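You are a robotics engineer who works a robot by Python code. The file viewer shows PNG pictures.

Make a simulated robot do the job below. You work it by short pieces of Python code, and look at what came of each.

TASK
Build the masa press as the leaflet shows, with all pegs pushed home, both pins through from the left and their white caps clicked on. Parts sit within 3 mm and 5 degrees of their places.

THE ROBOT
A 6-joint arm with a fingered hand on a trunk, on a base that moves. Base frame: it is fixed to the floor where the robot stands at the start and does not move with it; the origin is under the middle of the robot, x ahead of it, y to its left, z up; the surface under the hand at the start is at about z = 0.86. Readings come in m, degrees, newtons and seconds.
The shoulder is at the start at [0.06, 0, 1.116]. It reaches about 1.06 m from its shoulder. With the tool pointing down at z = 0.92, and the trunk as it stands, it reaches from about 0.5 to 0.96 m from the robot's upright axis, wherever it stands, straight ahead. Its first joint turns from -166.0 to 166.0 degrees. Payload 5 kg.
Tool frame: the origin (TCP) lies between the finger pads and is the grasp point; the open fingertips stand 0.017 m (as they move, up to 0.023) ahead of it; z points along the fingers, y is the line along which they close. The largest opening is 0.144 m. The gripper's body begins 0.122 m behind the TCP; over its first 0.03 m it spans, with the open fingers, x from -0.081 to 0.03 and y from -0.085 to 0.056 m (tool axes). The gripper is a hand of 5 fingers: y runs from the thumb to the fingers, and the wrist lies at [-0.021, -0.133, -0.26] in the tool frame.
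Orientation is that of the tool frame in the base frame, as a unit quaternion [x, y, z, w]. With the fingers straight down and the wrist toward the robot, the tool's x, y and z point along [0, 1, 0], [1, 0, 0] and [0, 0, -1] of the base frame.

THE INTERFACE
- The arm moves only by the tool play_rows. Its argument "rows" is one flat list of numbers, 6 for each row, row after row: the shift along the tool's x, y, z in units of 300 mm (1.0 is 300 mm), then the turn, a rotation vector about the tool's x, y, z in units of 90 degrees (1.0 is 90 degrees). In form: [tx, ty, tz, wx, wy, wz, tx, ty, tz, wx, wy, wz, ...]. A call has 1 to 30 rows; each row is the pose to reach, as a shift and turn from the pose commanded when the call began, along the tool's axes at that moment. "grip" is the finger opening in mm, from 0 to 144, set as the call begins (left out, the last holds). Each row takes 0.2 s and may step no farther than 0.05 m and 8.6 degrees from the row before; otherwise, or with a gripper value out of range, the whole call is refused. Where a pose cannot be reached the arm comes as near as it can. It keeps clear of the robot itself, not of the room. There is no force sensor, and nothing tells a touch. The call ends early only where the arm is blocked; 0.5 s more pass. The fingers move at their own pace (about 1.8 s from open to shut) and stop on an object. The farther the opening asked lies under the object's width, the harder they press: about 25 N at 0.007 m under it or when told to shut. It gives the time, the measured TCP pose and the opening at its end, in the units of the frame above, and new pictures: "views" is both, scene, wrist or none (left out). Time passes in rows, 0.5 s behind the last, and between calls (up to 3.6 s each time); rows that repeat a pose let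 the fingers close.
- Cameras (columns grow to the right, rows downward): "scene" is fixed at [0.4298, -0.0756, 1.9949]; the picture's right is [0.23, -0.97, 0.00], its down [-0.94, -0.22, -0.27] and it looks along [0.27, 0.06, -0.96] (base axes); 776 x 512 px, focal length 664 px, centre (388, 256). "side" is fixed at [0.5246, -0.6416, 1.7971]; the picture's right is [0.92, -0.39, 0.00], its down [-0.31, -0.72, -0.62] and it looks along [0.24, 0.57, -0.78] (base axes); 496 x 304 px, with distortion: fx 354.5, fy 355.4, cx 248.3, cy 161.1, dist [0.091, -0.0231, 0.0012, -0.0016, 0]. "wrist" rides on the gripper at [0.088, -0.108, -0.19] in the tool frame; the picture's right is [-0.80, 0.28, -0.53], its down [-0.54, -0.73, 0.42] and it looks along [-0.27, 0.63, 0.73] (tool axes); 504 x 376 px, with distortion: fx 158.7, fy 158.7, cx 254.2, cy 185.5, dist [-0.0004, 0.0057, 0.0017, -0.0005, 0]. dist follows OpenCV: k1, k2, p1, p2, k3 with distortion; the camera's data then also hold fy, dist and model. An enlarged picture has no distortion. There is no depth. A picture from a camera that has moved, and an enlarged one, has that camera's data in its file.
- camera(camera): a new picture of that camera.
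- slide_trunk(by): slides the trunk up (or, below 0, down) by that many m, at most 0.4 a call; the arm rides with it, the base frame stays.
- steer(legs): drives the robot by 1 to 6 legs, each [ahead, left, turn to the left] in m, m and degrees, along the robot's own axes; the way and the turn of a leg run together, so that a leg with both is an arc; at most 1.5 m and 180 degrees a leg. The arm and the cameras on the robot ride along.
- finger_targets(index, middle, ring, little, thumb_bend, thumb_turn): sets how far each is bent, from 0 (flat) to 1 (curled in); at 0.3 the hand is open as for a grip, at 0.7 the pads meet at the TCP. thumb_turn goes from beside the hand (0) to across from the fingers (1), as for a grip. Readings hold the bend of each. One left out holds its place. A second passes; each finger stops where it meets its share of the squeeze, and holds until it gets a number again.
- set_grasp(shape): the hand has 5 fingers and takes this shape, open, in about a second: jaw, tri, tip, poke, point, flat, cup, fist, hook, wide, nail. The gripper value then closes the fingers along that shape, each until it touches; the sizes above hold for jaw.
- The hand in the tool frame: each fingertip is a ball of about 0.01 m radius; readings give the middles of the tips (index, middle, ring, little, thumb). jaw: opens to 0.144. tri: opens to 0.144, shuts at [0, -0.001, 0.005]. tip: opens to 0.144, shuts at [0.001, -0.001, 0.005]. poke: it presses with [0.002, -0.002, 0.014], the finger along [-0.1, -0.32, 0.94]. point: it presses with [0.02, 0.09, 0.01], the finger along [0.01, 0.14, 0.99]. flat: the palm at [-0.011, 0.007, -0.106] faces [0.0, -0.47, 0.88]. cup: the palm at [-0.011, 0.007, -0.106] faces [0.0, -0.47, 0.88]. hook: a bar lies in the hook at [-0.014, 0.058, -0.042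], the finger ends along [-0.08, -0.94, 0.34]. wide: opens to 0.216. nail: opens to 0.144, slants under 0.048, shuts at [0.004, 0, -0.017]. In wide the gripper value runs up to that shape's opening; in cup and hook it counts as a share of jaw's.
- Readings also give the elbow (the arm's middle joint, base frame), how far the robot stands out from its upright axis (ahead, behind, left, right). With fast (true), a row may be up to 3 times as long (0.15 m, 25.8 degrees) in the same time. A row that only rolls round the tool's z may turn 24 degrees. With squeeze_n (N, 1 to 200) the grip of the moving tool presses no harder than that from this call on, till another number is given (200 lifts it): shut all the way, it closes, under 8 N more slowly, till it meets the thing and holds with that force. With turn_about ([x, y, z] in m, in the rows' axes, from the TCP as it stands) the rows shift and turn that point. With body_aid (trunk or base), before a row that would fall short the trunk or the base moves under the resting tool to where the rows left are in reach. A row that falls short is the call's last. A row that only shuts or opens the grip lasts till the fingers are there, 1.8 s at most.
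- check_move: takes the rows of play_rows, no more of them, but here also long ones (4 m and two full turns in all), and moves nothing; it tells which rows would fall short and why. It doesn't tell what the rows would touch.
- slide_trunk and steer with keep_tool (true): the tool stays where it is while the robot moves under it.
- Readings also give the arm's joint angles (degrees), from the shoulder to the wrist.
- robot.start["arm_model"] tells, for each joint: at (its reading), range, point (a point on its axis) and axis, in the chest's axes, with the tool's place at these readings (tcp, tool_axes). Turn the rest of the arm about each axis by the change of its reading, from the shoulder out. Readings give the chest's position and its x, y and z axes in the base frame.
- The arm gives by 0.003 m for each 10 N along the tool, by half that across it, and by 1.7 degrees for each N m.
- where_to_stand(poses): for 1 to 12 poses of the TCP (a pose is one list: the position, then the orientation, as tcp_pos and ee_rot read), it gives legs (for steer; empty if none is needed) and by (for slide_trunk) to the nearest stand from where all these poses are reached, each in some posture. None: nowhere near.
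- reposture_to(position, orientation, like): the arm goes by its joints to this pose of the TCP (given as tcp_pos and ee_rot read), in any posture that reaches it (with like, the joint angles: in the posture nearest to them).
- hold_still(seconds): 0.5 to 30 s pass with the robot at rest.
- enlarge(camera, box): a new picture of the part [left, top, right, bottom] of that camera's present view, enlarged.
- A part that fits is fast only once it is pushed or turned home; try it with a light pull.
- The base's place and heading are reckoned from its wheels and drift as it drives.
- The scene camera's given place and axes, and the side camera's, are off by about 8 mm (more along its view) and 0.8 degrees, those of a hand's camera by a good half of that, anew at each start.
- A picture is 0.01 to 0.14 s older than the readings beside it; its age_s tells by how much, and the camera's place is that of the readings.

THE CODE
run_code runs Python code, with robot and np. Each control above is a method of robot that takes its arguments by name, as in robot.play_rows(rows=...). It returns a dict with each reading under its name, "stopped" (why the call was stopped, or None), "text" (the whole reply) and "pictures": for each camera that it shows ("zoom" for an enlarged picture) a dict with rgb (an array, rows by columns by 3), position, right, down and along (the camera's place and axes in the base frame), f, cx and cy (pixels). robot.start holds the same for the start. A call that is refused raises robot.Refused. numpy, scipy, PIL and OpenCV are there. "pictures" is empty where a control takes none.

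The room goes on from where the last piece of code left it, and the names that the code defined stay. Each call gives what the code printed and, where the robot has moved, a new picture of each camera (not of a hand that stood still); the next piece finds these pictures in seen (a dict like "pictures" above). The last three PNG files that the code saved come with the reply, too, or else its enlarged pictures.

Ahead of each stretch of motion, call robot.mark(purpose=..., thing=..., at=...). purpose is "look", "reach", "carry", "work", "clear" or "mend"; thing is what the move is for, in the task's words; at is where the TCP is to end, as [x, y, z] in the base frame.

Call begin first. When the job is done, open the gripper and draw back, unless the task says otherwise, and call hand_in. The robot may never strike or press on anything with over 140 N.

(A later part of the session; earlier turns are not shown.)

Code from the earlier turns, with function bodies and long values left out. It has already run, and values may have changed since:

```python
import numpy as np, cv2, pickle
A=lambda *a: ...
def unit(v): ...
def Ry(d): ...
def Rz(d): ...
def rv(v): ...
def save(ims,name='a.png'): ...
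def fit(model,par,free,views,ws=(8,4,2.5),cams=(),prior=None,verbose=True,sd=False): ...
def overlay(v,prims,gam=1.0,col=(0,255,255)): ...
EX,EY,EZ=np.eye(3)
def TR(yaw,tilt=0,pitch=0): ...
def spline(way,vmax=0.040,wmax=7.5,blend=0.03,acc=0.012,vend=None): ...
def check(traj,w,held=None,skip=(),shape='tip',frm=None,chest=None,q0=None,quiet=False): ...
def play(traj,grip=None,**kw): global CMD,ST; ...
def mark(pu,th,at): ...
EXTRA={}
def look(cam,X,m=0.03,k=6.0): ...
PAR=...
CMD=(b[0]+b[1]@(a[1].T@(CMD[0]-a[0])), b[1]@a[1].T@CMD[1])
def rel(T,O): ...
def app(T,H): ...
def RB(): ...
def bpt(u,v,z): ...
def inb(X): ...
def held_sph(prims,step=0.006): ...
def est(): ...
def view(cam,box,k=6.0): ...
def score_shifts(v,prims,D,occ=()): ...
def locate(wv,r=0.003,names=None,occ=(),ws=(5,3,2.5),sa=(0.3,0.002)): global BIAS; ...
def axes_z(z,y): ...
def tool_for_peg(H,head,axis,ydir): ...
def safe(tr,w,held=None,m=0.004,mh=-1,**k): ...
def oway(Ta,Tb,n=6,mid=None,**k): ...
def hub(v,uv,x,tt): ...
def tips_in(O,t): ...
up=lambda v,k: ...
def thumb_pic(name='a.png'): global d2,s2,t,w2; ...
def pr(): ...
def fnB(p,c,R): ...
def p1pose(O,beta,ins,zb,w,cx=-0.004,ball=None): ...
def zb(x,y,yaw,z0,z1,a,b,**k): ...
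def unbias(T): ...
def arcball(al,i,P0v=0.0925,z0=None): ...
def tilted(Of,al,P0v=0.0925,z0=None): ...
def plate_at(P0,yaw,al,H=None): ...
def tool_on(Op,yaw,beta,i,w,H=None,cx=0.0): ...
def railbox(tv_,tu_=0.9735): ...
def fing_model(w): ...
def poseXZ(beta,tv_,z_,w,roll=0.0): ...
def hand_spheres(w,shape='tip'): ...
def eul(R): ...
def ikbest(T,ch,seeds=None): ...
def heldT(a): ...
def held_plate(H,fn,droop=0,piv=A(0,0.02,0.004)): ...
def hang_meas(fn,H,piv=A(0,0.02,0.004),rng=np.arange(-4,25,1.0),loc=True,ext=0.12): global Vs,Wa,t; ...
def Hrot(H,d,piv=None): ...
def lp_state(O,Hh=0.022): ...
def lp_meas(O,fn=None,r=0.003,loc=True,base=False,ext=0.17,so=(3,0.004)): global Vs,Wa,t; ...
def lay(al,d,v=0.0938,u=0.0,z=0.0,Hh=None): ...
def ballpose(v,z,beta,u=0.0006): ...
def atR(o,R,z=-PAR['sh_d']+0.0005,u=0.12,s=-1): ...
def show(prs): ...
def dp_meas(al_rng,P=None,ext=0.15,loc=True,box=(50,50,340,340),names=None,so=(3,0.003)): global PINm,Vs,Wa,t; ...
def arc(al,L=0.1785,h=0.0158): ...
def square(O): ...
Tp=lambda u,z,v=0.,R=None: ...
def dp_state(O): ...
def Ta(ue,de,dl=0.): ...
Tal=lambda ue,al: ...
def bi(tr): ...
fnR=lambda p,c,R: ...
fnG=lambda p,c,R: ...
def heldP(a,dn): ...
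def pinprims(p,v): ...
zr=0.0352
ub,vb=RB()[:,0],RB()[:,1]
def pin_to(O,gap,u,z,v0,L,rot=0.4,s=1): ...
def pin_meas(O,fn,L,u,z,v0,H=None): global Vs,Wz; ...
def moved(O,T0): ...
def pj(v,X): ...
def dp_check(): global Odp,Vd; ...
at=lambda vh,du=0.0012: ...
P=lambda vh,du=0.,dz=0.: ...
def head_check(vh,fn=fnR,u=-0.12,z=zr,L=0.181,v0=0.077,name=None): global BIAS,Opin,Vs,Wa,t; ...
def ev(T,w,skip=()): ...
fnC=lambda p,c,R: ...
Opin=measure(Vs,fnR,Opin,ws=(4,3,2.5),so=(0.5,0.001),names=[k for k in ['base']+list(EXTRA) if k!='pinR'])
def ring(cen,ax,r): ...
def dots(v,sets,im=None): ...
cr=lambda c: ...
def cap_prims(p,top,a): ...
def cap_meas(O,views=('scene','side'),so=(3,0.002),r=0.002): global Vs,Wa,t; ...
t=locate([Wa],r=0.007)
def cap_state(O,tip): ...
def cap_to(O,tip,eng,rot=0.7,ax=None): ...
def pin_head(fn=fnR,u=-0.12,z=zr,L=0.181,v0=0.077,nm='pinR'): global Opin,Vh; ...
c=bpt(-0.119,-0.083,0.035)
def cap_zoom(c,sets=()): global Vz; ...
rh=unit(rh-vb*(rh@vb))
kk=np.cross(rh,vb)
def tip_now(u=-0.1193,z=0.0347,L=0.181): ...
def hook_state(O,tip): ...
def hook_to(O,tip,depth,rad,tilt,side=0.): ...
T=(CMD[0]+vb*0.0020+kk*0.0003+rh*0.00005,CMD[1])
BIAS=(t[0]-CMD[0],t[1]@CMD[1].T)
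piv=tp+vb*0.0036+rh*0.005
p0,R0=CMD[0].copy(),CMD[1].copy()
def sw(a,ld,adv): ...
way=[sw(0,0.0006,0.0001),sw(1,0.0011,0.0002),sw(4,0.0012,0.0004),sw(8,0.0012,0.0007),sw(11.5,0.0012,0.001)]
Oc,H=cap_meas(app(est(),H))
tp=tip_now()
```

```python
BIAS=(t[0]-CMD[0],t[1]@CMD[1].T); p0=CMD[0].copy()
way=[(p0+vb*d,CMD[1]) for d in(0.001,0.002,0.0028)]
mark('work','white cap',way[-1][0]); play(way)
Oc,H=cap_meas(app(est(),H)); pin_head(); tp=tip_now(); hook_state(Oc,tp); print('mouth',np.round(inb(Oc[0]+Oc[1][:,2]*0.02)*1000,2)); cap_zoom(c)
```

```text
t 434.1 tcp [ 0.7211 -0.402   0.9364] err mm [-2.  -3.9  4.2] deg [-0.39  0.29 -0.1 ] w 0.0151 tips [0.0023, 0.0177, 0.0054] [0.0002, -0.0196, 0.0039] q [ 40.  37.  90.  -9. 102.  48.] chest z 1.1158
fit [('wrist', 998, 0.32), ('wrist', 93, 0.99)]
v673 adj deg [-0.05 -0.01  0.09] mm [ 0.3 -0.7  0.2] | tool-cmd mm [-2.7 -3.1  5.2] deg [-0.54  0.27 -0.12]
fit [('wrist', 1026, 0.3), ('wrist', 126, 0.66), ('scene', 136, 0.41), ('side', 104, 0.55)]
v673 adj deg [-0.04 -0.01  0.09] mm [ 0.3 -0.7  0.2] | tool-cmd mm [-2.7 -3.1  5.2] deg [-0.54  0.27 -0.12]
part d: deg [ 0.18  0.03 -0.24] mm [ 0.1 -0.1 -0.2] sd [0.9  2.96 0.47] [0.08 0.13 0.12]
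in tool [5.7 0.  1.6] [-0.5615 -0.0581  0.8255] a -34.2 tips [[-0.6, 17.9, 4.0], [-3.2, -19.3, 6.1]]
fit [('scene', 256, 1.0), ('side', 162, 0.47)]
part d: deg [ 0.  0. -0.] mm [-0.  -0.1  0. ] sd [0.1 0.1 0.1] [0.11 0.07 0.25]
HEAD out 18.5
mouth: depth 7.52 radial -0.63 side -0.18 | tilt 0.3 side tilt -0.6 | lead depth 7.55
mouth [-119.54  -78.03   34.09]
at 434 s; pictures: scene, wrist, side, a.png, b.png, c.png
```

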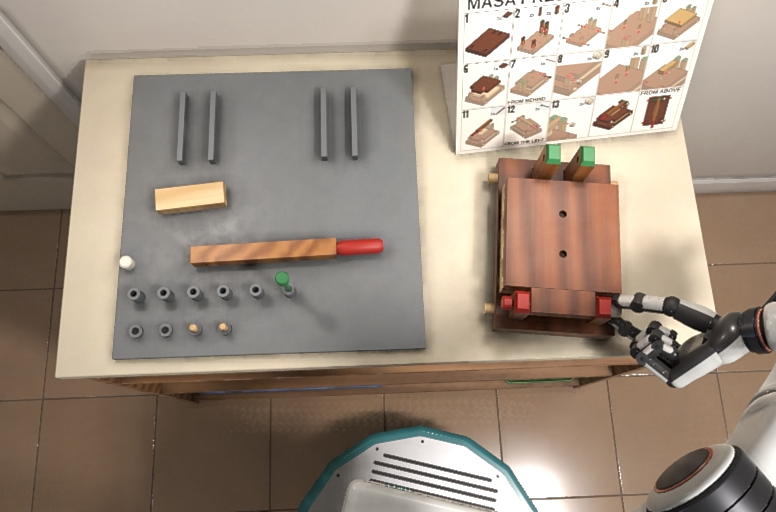

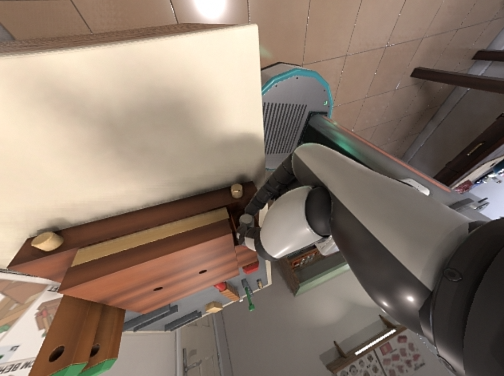

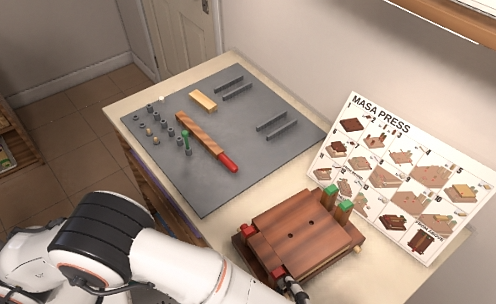

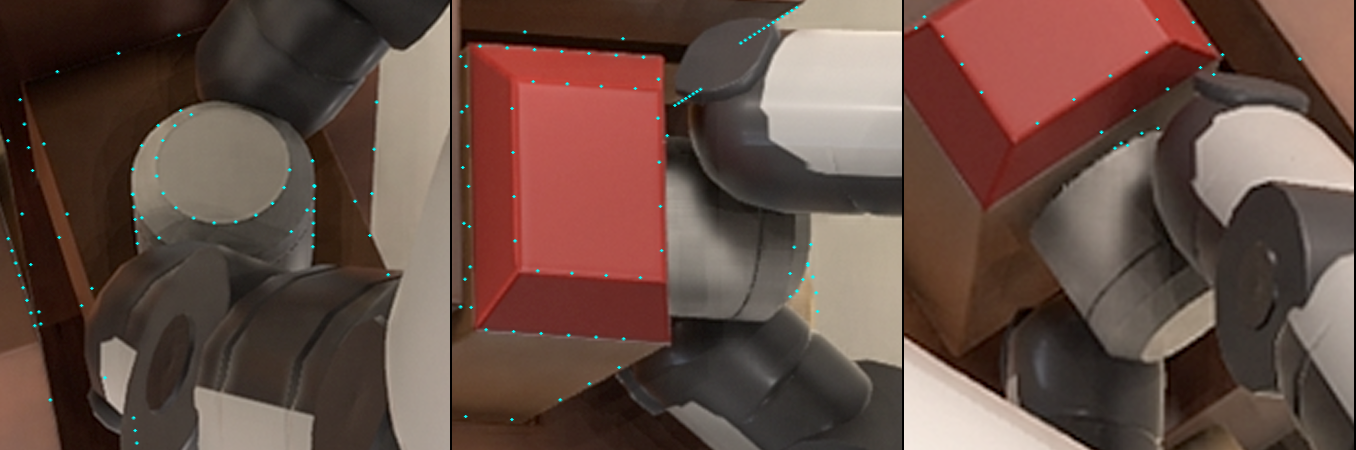

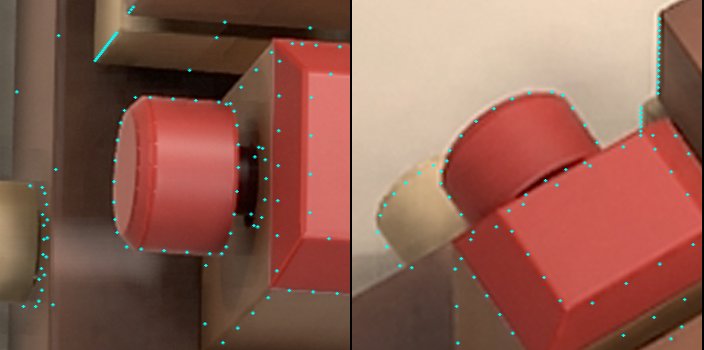

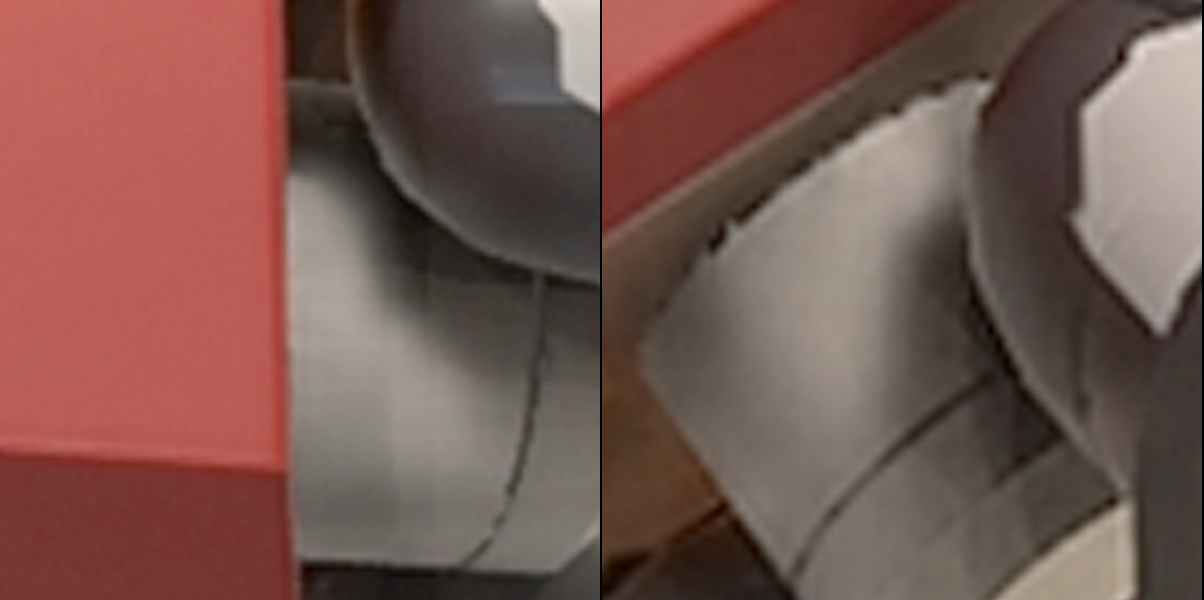

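```python
BIAS=(t[0]-CMD[0],t[1]@CMD[1].T); Pc=tuple(CMD); p0=CMD[0].copy()
way=[(p0+kk*a+rh*0.0004-vb*d,CMD[1]) for a,d in((0.0012,0),(0.0022,0),(0.0022,0.002),(0.0022,0.004),(0.0022,0.0055))]
mark('mend','red pin',way[-1][0]); play(way)
Oc,H=cap_meas(app(est(),H)); pin_head(); tp=tip_now(); hook_state(Oc,tp); print('mouth',np.round(inb(Oc[0]+Oc[1][:,2]*0.02)*1000,2))
```

```text
t 435.4 tcp [ 0.7214 -0.4071  0.9382] err mm [-1.1 -3.3  4.3] deg [-0.48  0.33 -0.09] w 0.015 tips [0.0023, 0.0177, 0.0054] [0.0002, -0.0196, 0.0039] q [ 40.  38.  89.  -9. 103.  48.] chest z 1.1158
fit [('wrist', 1008, 0.32), ('wrist', 108, 0.82)]
v681 adj deg [ 0.   -0.01 -0.01] mm [ 0.   0.8 -0.1] | tool-cmd mm [-2.7 -2.3  5.1] deg [-0.54  0.26 -0.13]
fit [('wrist', 1037, 0.31), ('wrist', 140, 0.42), ('scene', 157, 0.77), ('side', 121, 0.48)]
v681 adj deg [ 0.01 -0.01 -0.01] mm [ 0.   0.8 -0.1] | tool-cmd mm [-2.7 -2.3  5.1] deg [-0.54  0.25 -0.13]
part d: deg [-2.38 -0.4  -2.02] mm [-0.2  0.1 -0.1] sd [0.71 2.97 0.36] [0.07 0.11 0.1 ]
in tool [5.6 0.1 1.8] [-0.5167 -0.046   0.8549] a -31.2 tips [[-0.9, 17.8, 4.0], [-3.6, -19.5, 5.5]]
fit [('scene', 252, 1.02), ('side', 161, 0.51)]
part d: deg [-0. -0. -0.] mm [-0.   0.1 -0.2] sd [0.1 0.1 0.1] [0.11 0.07 0.25]
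HEAD out 18.4
mouth: depth 3.01 radial -0.56 side 0.73 | tilt 1.0 side tilt -3.7 | lead depth 3.11
mouth [-120.22  -82.54   34.7 ]
at 436 s; pictures: scene, wrist, side, a.png, b.png
```

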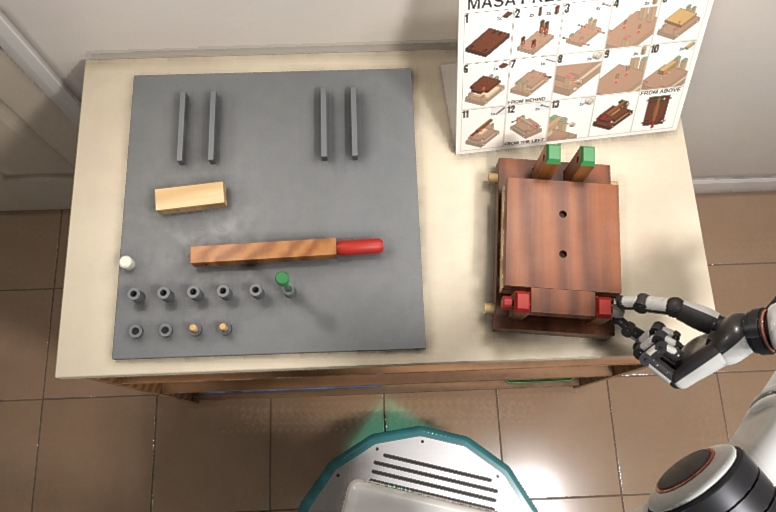

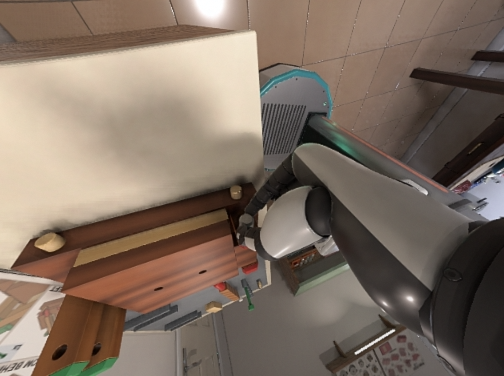

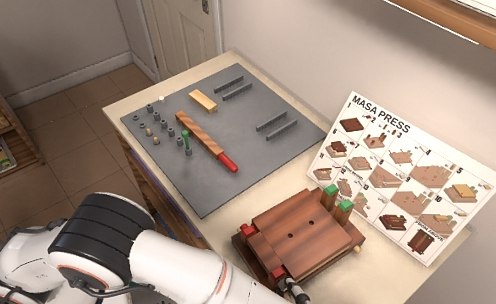

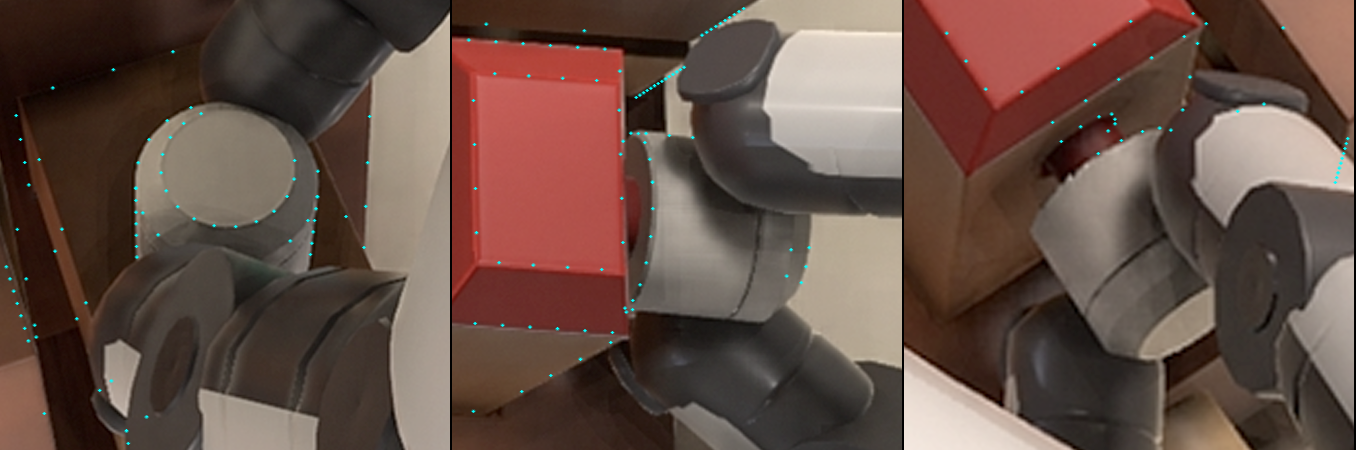

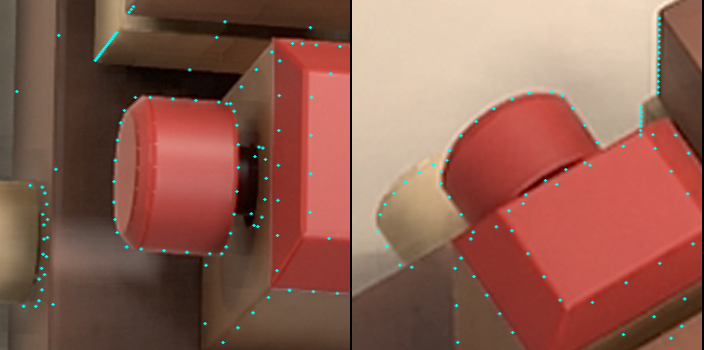

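```python
way=[(p0+kk*a+rh*b-vb*d,CMD[1]) for a,b,d in((0.0012,0.0002,0.0052),(0.0002,0,0.0045),(-0.0002,0,0.0035))]
mark('mend','white cap',way[-1][0]); play(way)
Oc,H=cap_meas(app(est(),H)); pin_head(); tp=tip_now(); hook_state(Oc,tp); print('mouth',np.round(inb(Oc[0]+Oc[1][:,2]*0.02)*1000,2))
S=np.round(hand_spheres(0.195,'wide')*1000).astype(int); print(len(S)); print(S[S[:,2]>-110].tolist())
```

```text
t 436.7 tcp [ 0.7221 -0.4047  0.9363] err mm [-1.7 -3.2  4.2] deg [-0.43  0.35  0.06] w 0.015 tips [0.0023, 0.0177, 0.0054] [0.0002, -0.0196, 0.0039] q [ 40.  38.  89.  -9. 102.  48.] chest z 1.1158
fit [('wrist', 1002, 0.33), ('wrist', 103, 1.05)]
v687 adj deg [0.   0.01 0.04] mm [ 0.1 -1.1  0.4] | tool-cmd mm [-2.6 -3.4  5.5] deg [-0.54  0.26 -0.09]
fit [('wrist', 1030, 0.32), ('wrist', 136, 0.5), ('scene', 145, 0.89), ('side', 112, 0.49)]
v687 adj deg [0.   0.   0.04] mm [ 0.1 -1.1  0.4] | tool-cmd mm [-2.6 -3.4  5.5] deg [-0.54  0.26 -0.09]
part d: deg [1.14 0.25 2.21] mm [-0.2  0.2 -0.1] sd [0.73 2.97 0.4 ] [0.08 0.13 0.1 ]
in tool [5.6 0.1 1.8] [-0.5526 -0.039   0.8325] a -33.6 tips [[-0.7, 17.8, 4.1], [-3.4, -19.5, 5.5]]
fit [('scene', 247, 1.03), ('side', 161, 0.5)]
part d: deg [-0. -0. -0.] mm [ 0.  -0.2 -0. ] sd [0.1 0.1 0.1] [0.11 0.07 0.25]
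HEAD out 18.5
mouth: depth 3.93 radial -0.78 side -0.50 | tilt 1.4 side tilt -1.2 | lead depth 4.06
mouth [-119.37  -81.59   33.77]
120
[[0, -108, -16, 10], [0, -106, -24, 10], [0, -105, -32, 11], [0, -103, -40, 11], [0, -103, -40, 11], [0, -101, -49, 12], [1, -99, -57, 12], [2, -96, -65, 12], [2, -94, -73, 13], [2, -94, -73, 13], [2, -88, -80, 15], [3, -81, -86, 16], [3, -75, -92, 18], [4, -68, -99, 19], [4, -62, -105, 21], [9, 108, -15, 10], [10, 103, -26, 10], [11, 98, -36, 10], [11, 98, -36, 10], [11, 95, -44, 11], [12, 93, -52, 11], [13, 91, -60, 11], [13, 89, -68, 11], [13, 89, -68, 11], [14, 81, -72, 12], [15, 72, -75, 12], [16, 64, -79, 12], [16, 56, -83, 13], [17, 48, -86, 14], [18, 40, -90, 14], [-16, 108, -14, 10], [-15, 103, -25, 10], [-14, 98, -35, 10], [-14, 98, -35, 10], [-14, 95, -43, 11], [-13, 93, -51, 11], [-13, 91, -59, 11], [-12, 89, -67, 11], [-12, 89, -67, 11], [-11, 80, -71, 12], [-10, 72, -75, 12], [-10, 63, -80, 13], [-9, 55, -84, 13], [-8, 46, -88, 14], [-39, 108, -20, 10], [-38, 103, -31, 10], [-38, 98, -41, 10], [-38, 98, -41, 10], [-38, 95, -49, 11], [-37, 93, -57, 11], [-37, 91, -65, 11], [-37, 89, -73, 11], [-37, 89, -73, 11], [-36, 81, -76, 12], [-36, 73, -79, 12], [-35, 66, -82, 12], [-35, 58, -84, 13], [-34, 51, -87, 14], [-34, 43, -90, 14], [-61, 108, -40, 10], [-61, 103, -51, 10], [-61, 98, -61, 10], [-61, 98, -61, 10], [-61, 95, -69, 11], [-61, 93, -77, 11], [-61, 91, -85, 11], [-62, 89, -93, 11], [-62, 89, -93, 11], [-62, 80, -94, 12], [-62, 71, -94, 12], [-62, 62, -95, 12], [-62, 54, -95, 13], [-62, 45, -96, 14], [-62, 36, -96, 14], [12, 28, -100, 21], [10, 15, -108, 22], [-12, 28, -100, 21], [-12, 15, -108, 22], [-36, 28, -100, 21], [-36, 15, -108, 22], [-60, 28, -100, 21], [-58, 15, -108, 22]]
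at 437 s; pictures: scene, wrist, side, a.png, b.png
```

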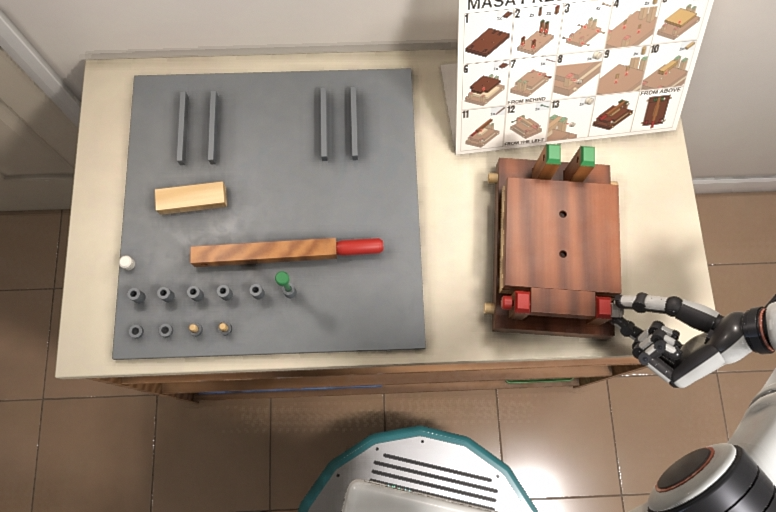

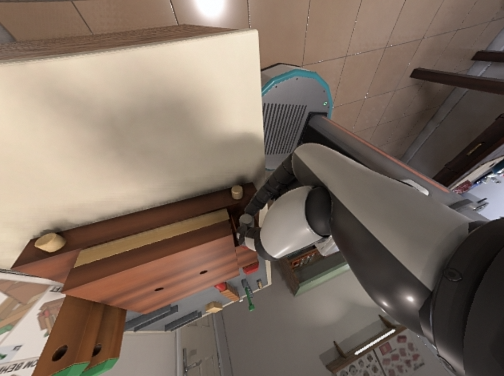

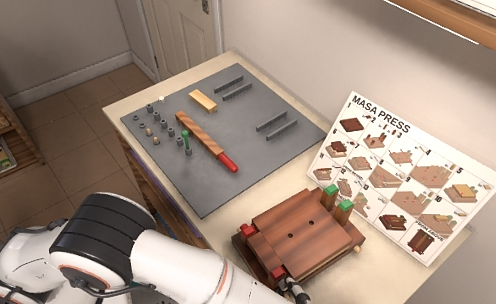

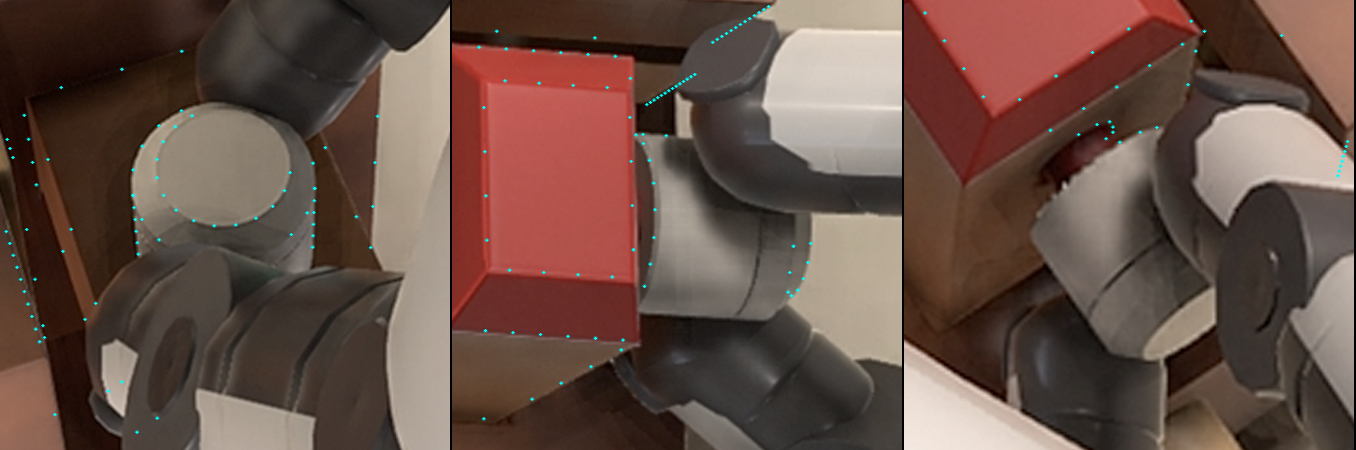

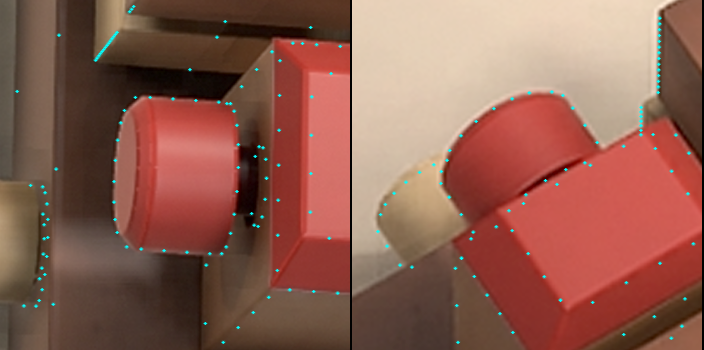

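```python
p1=CMD[0].copy(); way=[(p1+kk*0.0003+rh*0.0001+vb*d,CMD[1]) for d in(0.0015,0.003,0.0042,0.0048)]
mark('work','white cap',way[-1][0]); play(way)
Oc,H=cap_meas(app(est(),H)); pin_head(); tp=tip_now(); hook_state(Oc,tp); print('mouth',np.round(inb(Oc[0]+Oc[1][:,2]*0.02)*1000,2))
```

```text
t 438.0 tcp [ 0.721  -0.4019  0.9367] err mm [-1.8 -5.1  4.3] deg [-0.49  0.39 -0.18] w 0.0171 tips [0.0023, 0.0177, 0.0054] [0.0002, -0.0196, 0.0039] q [ 40.  37.  90.  -9. 102.  48.] chest z 1.1157
fit [('wrist', 995, 0.34), ('wrist', 91, 0.87)]
v693 adj deg [ 0.02 -0.02 -0.09] mm [ 0.1 -0.3 -0.4] | tool-cmd mm [-2.5 -3.8  5.1] deg [-0.51  0.25 -0.17]
fit [('wrist', 1026, 0.32), ('wrist', 130, 0.4), ('scene', 139, 0.77), ('side', 100, 0.56)]
v693 adj deg [ 0.02 -0.02 -0.08] mm [ 0.1 -0.3 -0.4] | tool-cmd mm [-2.5 -3.8  5.1] deg [-0.51  0.24 -0.17]
part d: deg [ 1.04  0.15 -0.42] mm [0.1 0.2 0.1] sd [0.8  2.96 0.42] [0.08 0.11 0.11]
in tool [ 5.7 -0.1  1.7] [-0.5574 -0.0568  0.8283] a -33.9 tips [[-0.8, 18.1, 3.9], [-3.4, -19.2, 6.0]]
fit [('scene', 248, 1.05), ('side', 162, 0.41)]
part d: deg [ 0.  0. -0.] mm [-0.   0.1 -0.2] sd [0.1 0.1 0.1] [0.11 0.07 0.25]
HEAD out 18.5
mouth: depth 8.22 radial -0.38 side -0.49 | tilt 0.3 side tilt -0.9 | lead depth 8.25
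mouth [-119.14  -77.29   34.1 ]
at 438 s; pictures: scene, wrist, side, a.png, b.png
```

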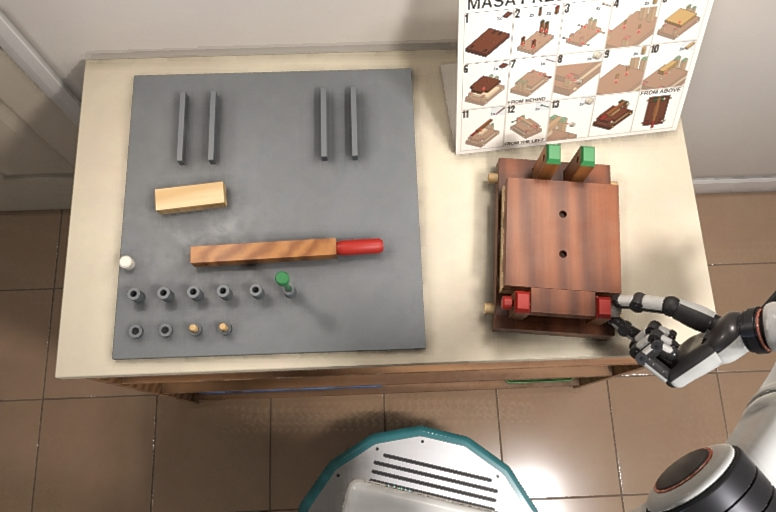

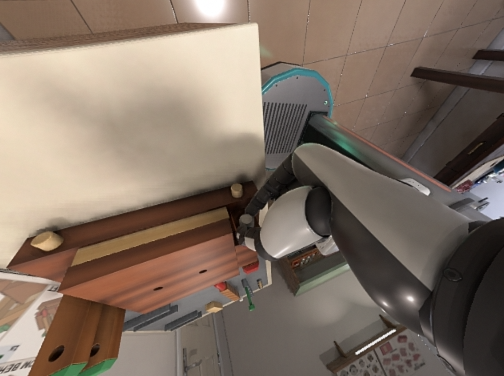

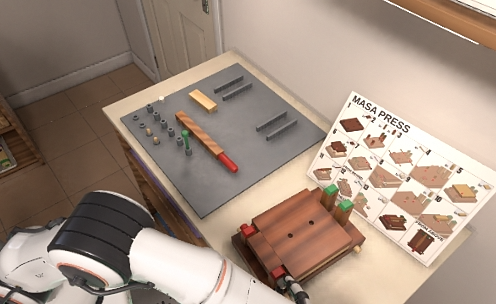

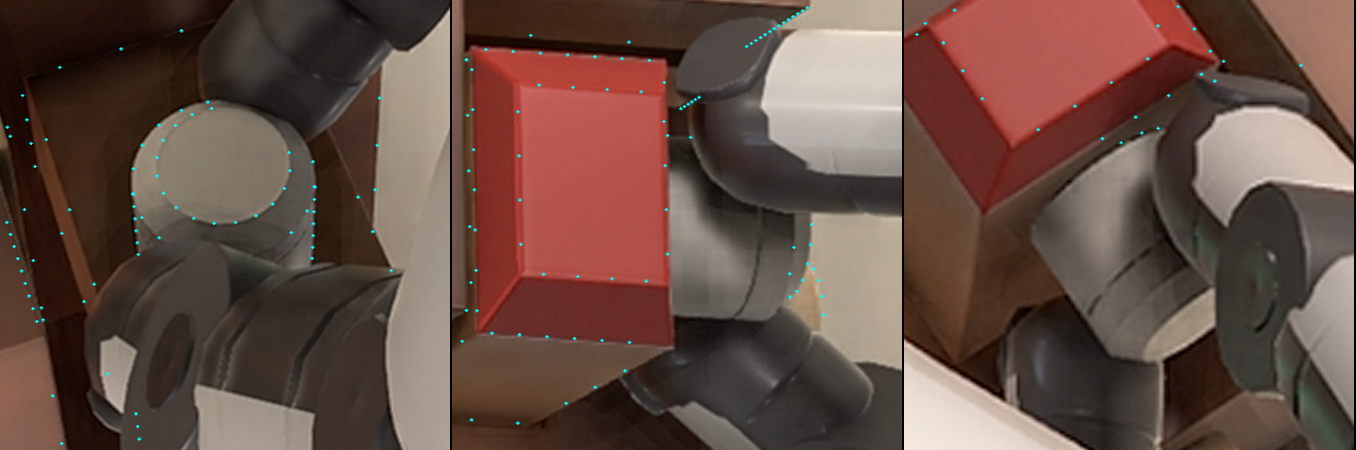

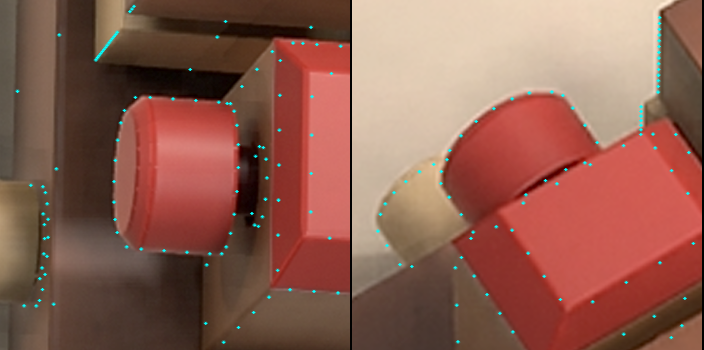

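```python
BIAS=(t[0]-CMD[0],t[1]@CMD[1].T); Ocap=Oc
mark('clear','white cap',CMD[0]-vb*0.025)
play([CMD],grip=29,squeeze_n=200)
Wa=view('wrist',[60,30,340,340],3.0); t=locate([Wa],r=0.003,occ=fnC(PAR,*Ocap)); tips_in(Ocap,t); cap_zoom(c)
```

```text
t 439.5 tcp [ 0.722  -0.3986  0.937 ] err mm [-0.8 -1.8  4.6] deg [-0.48  0.33 -0.09] w 0.0285 tips [0.0001, 0.0254, 0.0058] [-0.0003, -0.0256, 0.0046] q [ 40.  37.  90.  -9. 102.  48.] chest z 1.1158
fit [('wrist', 986, 0.33)]
v699 adj deg [-0.02 -0.01  0.07] mm [ 0.1  1.  -0.3] | tool-cmd mm [-2.4 -2.8  4.8] deg [-0.53  0.23 -0.1 ]
tips in part [[-2.0, 25.9, 6.0], [-55.8, -8.8, -49.8], [-80.9, -12.1, -46.1], [-99.5, -13.2, -43.8], [-3.1, -25.1, 8.2]]
at 441 s; pictures: scene, wrist, side, c.png
```

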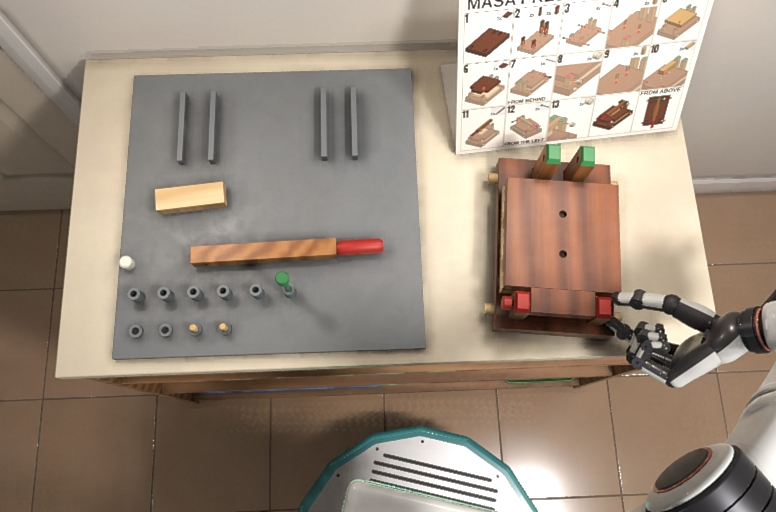

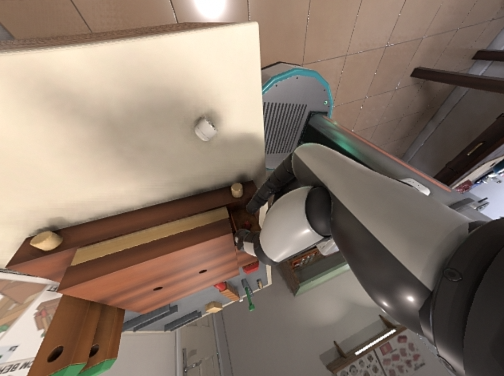

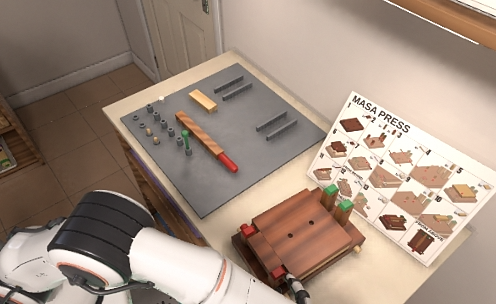

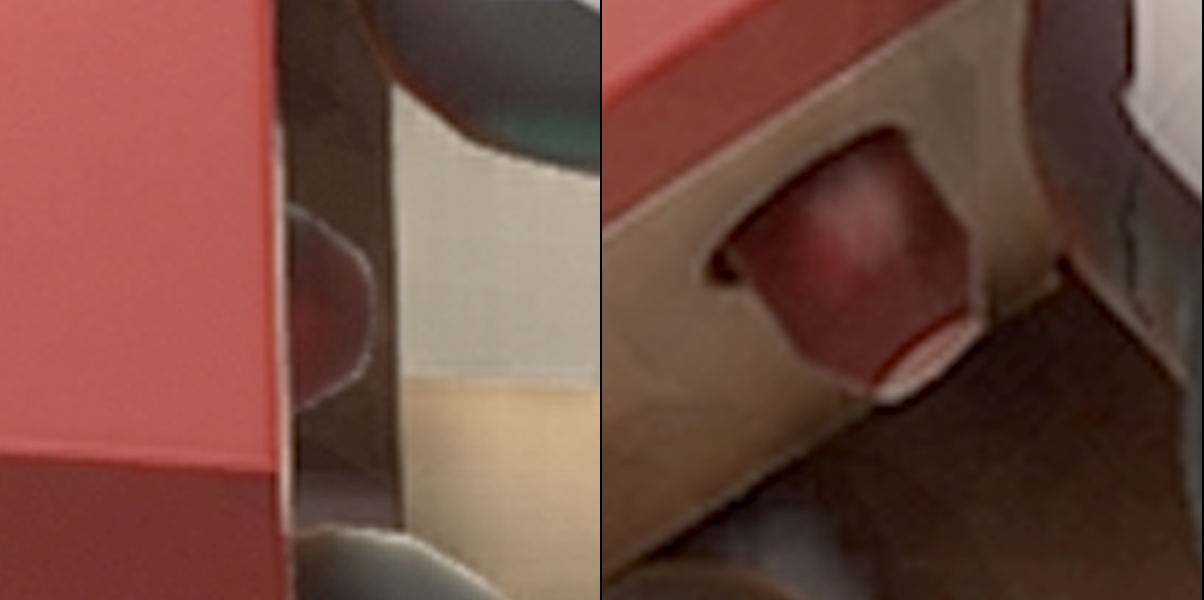

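```python
w1=view('wrist',[165,90,245,170],6); 
X=w1.onz(A(w1.rgb.shape[1]/2,w1.rgb.shape[0]/2),0.871) ; print(X,inb(X))
w2=look('wrist',X,0.04,k=6); s2=look('scene',X,0.06,k=6)
save([w1.rgb,w2.around(X,0.03,480).rgb,s2.around(X,0.05,480).rgb],'a.png'); print(robot.camera(camera='wrist')['clock'] if 'clock' in robot.camera(camera='wrist') else '')
```

```text
[ 0.7704 -0.5082  0.871 ] [-0.0919 -0.2096 -0.0287]
at 441 s; pictures: a.png
```

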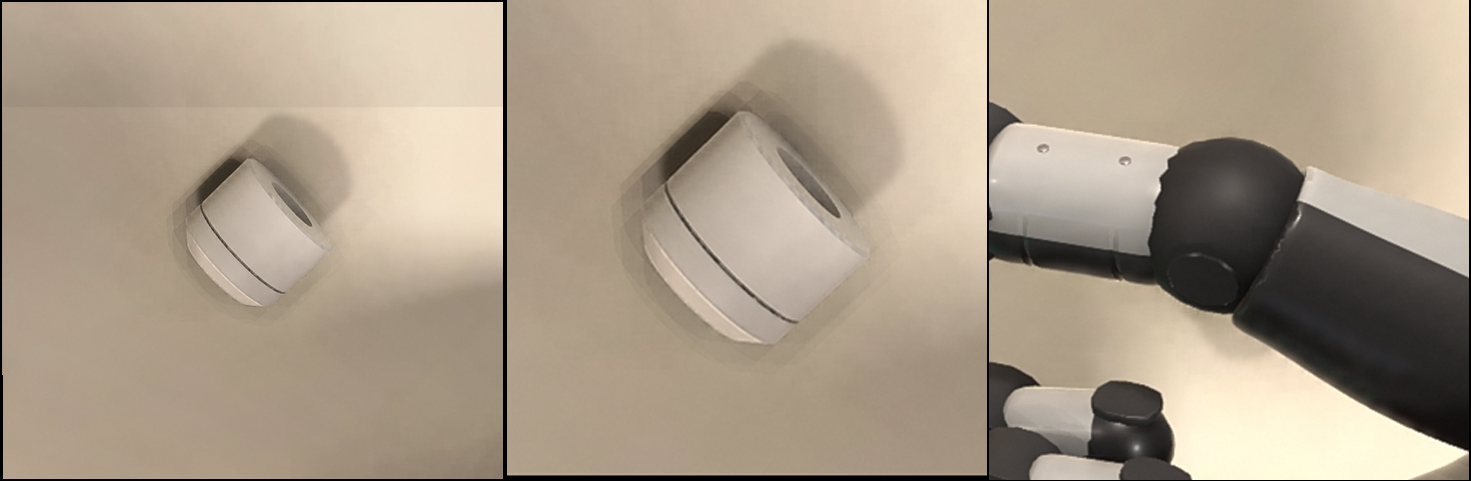

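```python
BIAS=(t[0]-CMD[0],t[1]@CMD[1].T); Xcap=X
T=(CMD[0]+Ocap[1][:,0]*0.0019-vb*0.0008+Ocap[1][:,1]*0.0003,CMD[1]); mark('mend','red pin',T[0]); play([T])
play([T]*2,grip=0,squeeze_n=5); pin_head(); cap_zoom(c)
```

```text
t 441.1 tcp [ 0.7223 -0.4003  0.9346] err mm [-2.  -2.9  3.6] deg [-0.44  0.41 -0.03] w 0.0285 tips [0.0001, 0.0254, 0.0058] [-0.0003, -0.0256, 0.0046] q [ 40.  38.  90.  -9. 102.  48.] chest z 1.1157
t 444.4 tcp [ 0.7223 -0.4005  0.9347] err mm [-2.  -3.1  3.7] deg [-0.38  0.48 -0.15] w 0.0 tips [0.0029, 0.0044, 0.0061] [0.0014, -0.0109, 0.0042] q [ 40.  38.  90.  -9. 102.  48.] chest z 1.1157
fit [('scene', 245, 1.02), ('side', 166, 0.58)]
part d: deg [-0.01 -0.    0.  ] mm [-0.   0.1  0.3] sd [0.1 0.1 0.1] [0.11 0.07 0.26]
HEAD out 20.3
at 444 s; pictures: scene, wrist, side, b.png, c.png
```

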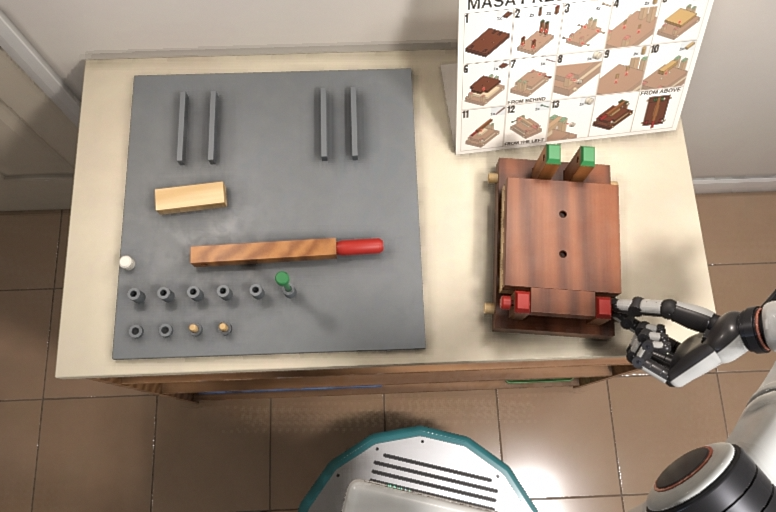

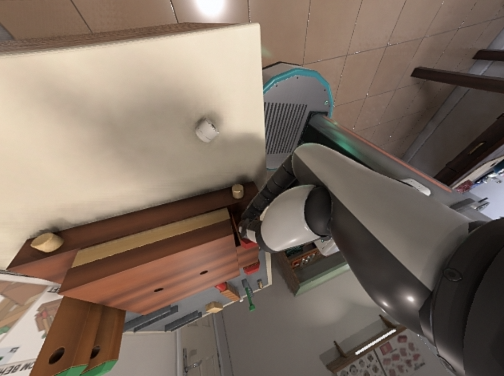

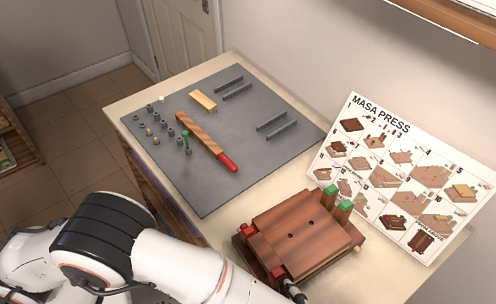

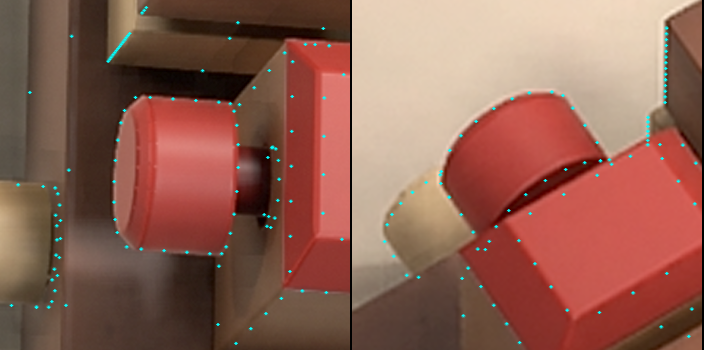

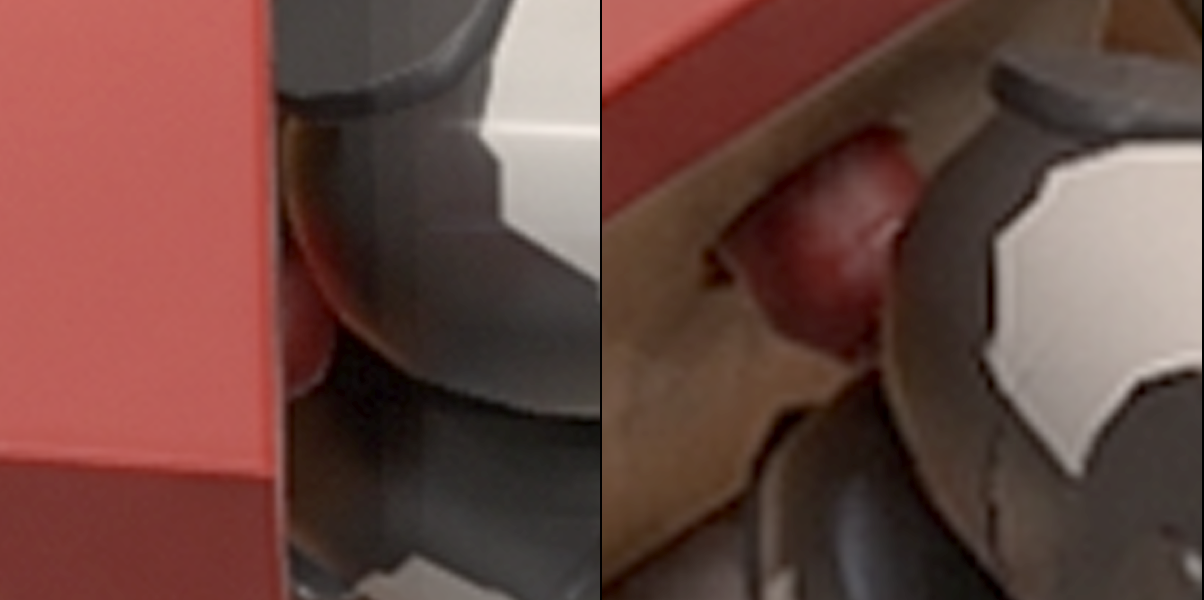

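```python
Wa=view('wrist',[60,30,340,340],3.0); t=locate([Wa],r=0.003); BIAS=(t[0]-CMD[0],t[1]@CMD[1].T)
w2=look('wrist',Xcap,0.04,k=6); best=None
a_=np.arange(-0.006,0.0061,0.001); D=np.stack(np.meshgrid(a_,a_,[0]),-1).reshape(-1,3)
for yw in np.arange(0,360,4):
    ax=Rz(yw)@EX; O=(A(Xcap[0],Xcap[1],PAR['tz']+0.011)-ax*0.01,axes_z(ax,EZ)); s=score_shifts(w2,fnC(PAR,*O),D)
    if best is None or s.max()>best[0]: best=(s.max(),yw,(O[0]+D[s.argmax()],O[1]))
print(best[:2])
def lying(p,v): ax=Rz(p['cy_'])@EX; return cap_prims(p,A(p['cx_'],p['cz_'],p['tz']+0.011),ax)
p=dict(PAR); p.update(cx_=best[2][0][0],cz_=best[2][0][1],cy_=float(best[1])); p=fit(lying,p,['cx_','cz_','cy_'],[w2],ws=(6,4,3),verbose=False)
axc=Rz(p['cy_'])@EX; Oly=(A(p['cx_'],p['cz_'],PAR['tz']+0.011),axes_z(axc,EZ)); print(Oly[0],p['cy_'])
save([overlay(w2.around(Xcap,0.03,480),fnC(PAR,*Oly),0.8)],'a.png')
yawc=p['cy_']-180-90   # closing line such that the closed end lies toward tool +x
for tl in(15,25,35,45):
    R=TR(yawc,tl); pp=Oly[0]+axc*0.005+EZ*0.002-R@A(0.0005,-0.0007,0.005); print(tl,np.round(R.T@axc,2),ev((pp,R),0.034))
    Hh=rel((pp,R),Oly)
    for ph in(122,130):
        T=tool_for_peg(Hh,bpt(-0.119,-0.0785-0.02,zr),vb,RB()@Ry(ph)@EX); print('   put',ph,ev(T,0.021,('pinR',)))
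    pp=bpt(-0.119,0.1005,zr)-R@A(0.003,0.0044,0.006); print('   push',ev((pp,R),0.0,('pinR',)))
```

```text
fit [('wrist', 990, 0.31)]
v709 adj deg [ 0.06  0.03 -0.03] mm [-0.5 -0.4 -0.5] | tool-cmd mm [-2.8 -3.2  4.3] deg [-0.47  0.26 -0.13]
(np.float64(17.26941906117235), np.int64(216))
[ 0.7778 -0.5026  0.871 ] 220.18668864742557
15 [-0.97 -0.    0.26] m46 [ 18  27 111 -76  38  72] ok hand table 3 arm postRR 116
   put 122 m31 [ 37  10 126  20  51  85] ok hand base 6 arm postRR 216
   put 130 m36 [ 34  12 121   7  57  97] ok hand dpB 6 arm postRR 216
   push m32 [-21  10 125 -68  67  80] ok hand postRL 0 arm postRL 233
25 [-0.91 -0.    0.42] m51 [ 14  31 106 -79  51  65] ok hand table 2 arm postRR 107
   put 122 m38 [ 40  16 119  16  63  73] ok hand base 6 arm postRR 220
   put 130 m43 [ 37  18 114   6  69  83] ok hand dpB 6 arm postRR 220
   push m39 [-23  17 117 -70  78  70] ok hand dpB -1 arm gpin 214
35 [-0.82 -0.    0.57] m56 [ 10  36 101 -83  63  58] ok hand table 2 arm dpB 95
   put 122 m46 [ 42  23 111  11  75  63] ok hand base 6 arm postRR 224
   put 130 m51 [ 39  24 106   2  81  71] ok hand dpB 6 arm postRR 225
   push m46 [-24  24 110 -73  90  60] ok hand dpB -5 arm gpin 188
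45 [-0.71 -0.    0.71] m62 [  7  42  95 -88  74  51] ok hand dpB -17 arm dpB 68
   put 122 m55 [ 42  30 102   5  87  53] ok hand base 5 arm postRR 229
   put 130 m59 [40 31 98 -3 93 60] ok hand dpB 6 arm postRR 229
   push m54 [-25  31 103 -78 101  51] ok hand dpB -8 arm gpin 162
at 444 s; pictures: a.png
```

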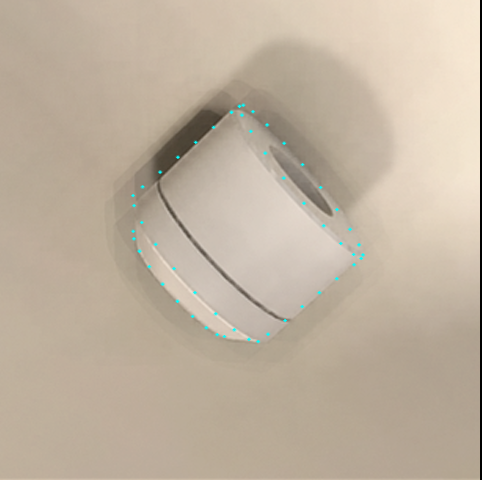

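```python
EXTRA['capL']=lambda p:fnC(p,*Oly)
Rp=RB()@Ry(8)@TR(-8,36); vh=inb(Opin[0])[1]; ti=A(0,0.0275,0.006)
pe=lambda v_:bpt(-0.119,v_+0.0128,zr)-Rp@ti-A(-0.001,-0.001,0.003)
print(ev((pe(0.090),Rp),0.034,('pinR',)))
b1=(CMD[0]-vb*0.018+EZ*0.004,CMD[1]); b2=(CMD[0]-vb*0.03+EZ*0.06,CMD[1])
w=oway(b2,(pe(vh+0.018)+EZ*0.05,Rp),n=8,mid=bpt(-0.11,0,0.125),qb=A(-27,8,130,-75,60,50.))
tr=spline([tuple(CMD),b1]+w+[(pe(vh+0.012)+EZ*0.008,Rp),(pe(vh+0.005),Rp)],vmax=0.04,wmax=8,blend=0.015)
r=safe(bi(tr)[1:],0.034,m=0.002,frm=bi(tr)[0])
mark('mend','red pin',tr[-1][0]); play(tr[:1]); play(tr[1:],grip=34,squeeze_n=200)
BIAS=(A(-0.001,-0.001,0.003),np.eye(3)); head_check(vh)
```

```text
m20 [-27   3 137 -82  53  50] ok hand dpB 14 arm gpin 229
rows 25 | hand [('pinR', 7, 24), ('dpB', 13, 0), ('base', 14, 0), ('postRR', 22, 0)] | held [] | ik bad [] | q end [-29.   3. 136. -81.  55.  48.] max dq [4. 3. 4. 6. 6. 5.] min|q5| 55.0
t 445.1 tcp [ 0.7246 -0.4113  0.938 ] err mm [-1.5 -2.6  3.7] deg [-0.44  0.41 -0.03] w 0.0 tips [0.0023, 0.0062, 0.0062] [-0.0005, -0.0111, 0.0043] q [ 40.  39.  88. -10. 104.  47.] chest z 1.1158
t 451.4 tcp [ 0.6647 -0.1898  0.9443] err mm [-1.2 -1.9  3.8] deg [-0.62  0.05 -0.06] w 0.032 tips [0.0001, 0.0264, 0.0059] [0.0005, -0.0276, 0.005] q [-28.   3. 136. -81.  55.  48.] chest z 1.1163
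fit [('wrist', 291, 0.29)]
v711 adj deg [-0.39  0.23  0.07] mm [ 0.5 -0.3  0.8] | tool-cmd mm [-0.5 -1.3  3.8] deg [-0.39  0.23  0.07]
fit [('wrist', 309, 0.29), ('scene', 224, 0.95), ('side', 271, 0.5)]
v711 adj deg [-0.39  0.23  0.08] mm [ 0.6 -0.3  0.8] | tool-cmd mm [-0.4 -1.3  3.8] deg [-0.39  0.23  0.08]
part d: deg [-0.1  -0.02 -0.02] mm [ 0.6 -0.6 -0.4] sd [0.47 0.5  0.45] [0.15 0.12 0.25]
tip du,gap,dz mm [   0.9 -160.6   -0.6] | head du,out,dz [ 1.  20.4 -1. ] | axis deg u,z [-0.   0.1]
index - head [-0.6 17.6  1.8]
at 451 s; pictures: scene, wrist, side, a.png
```

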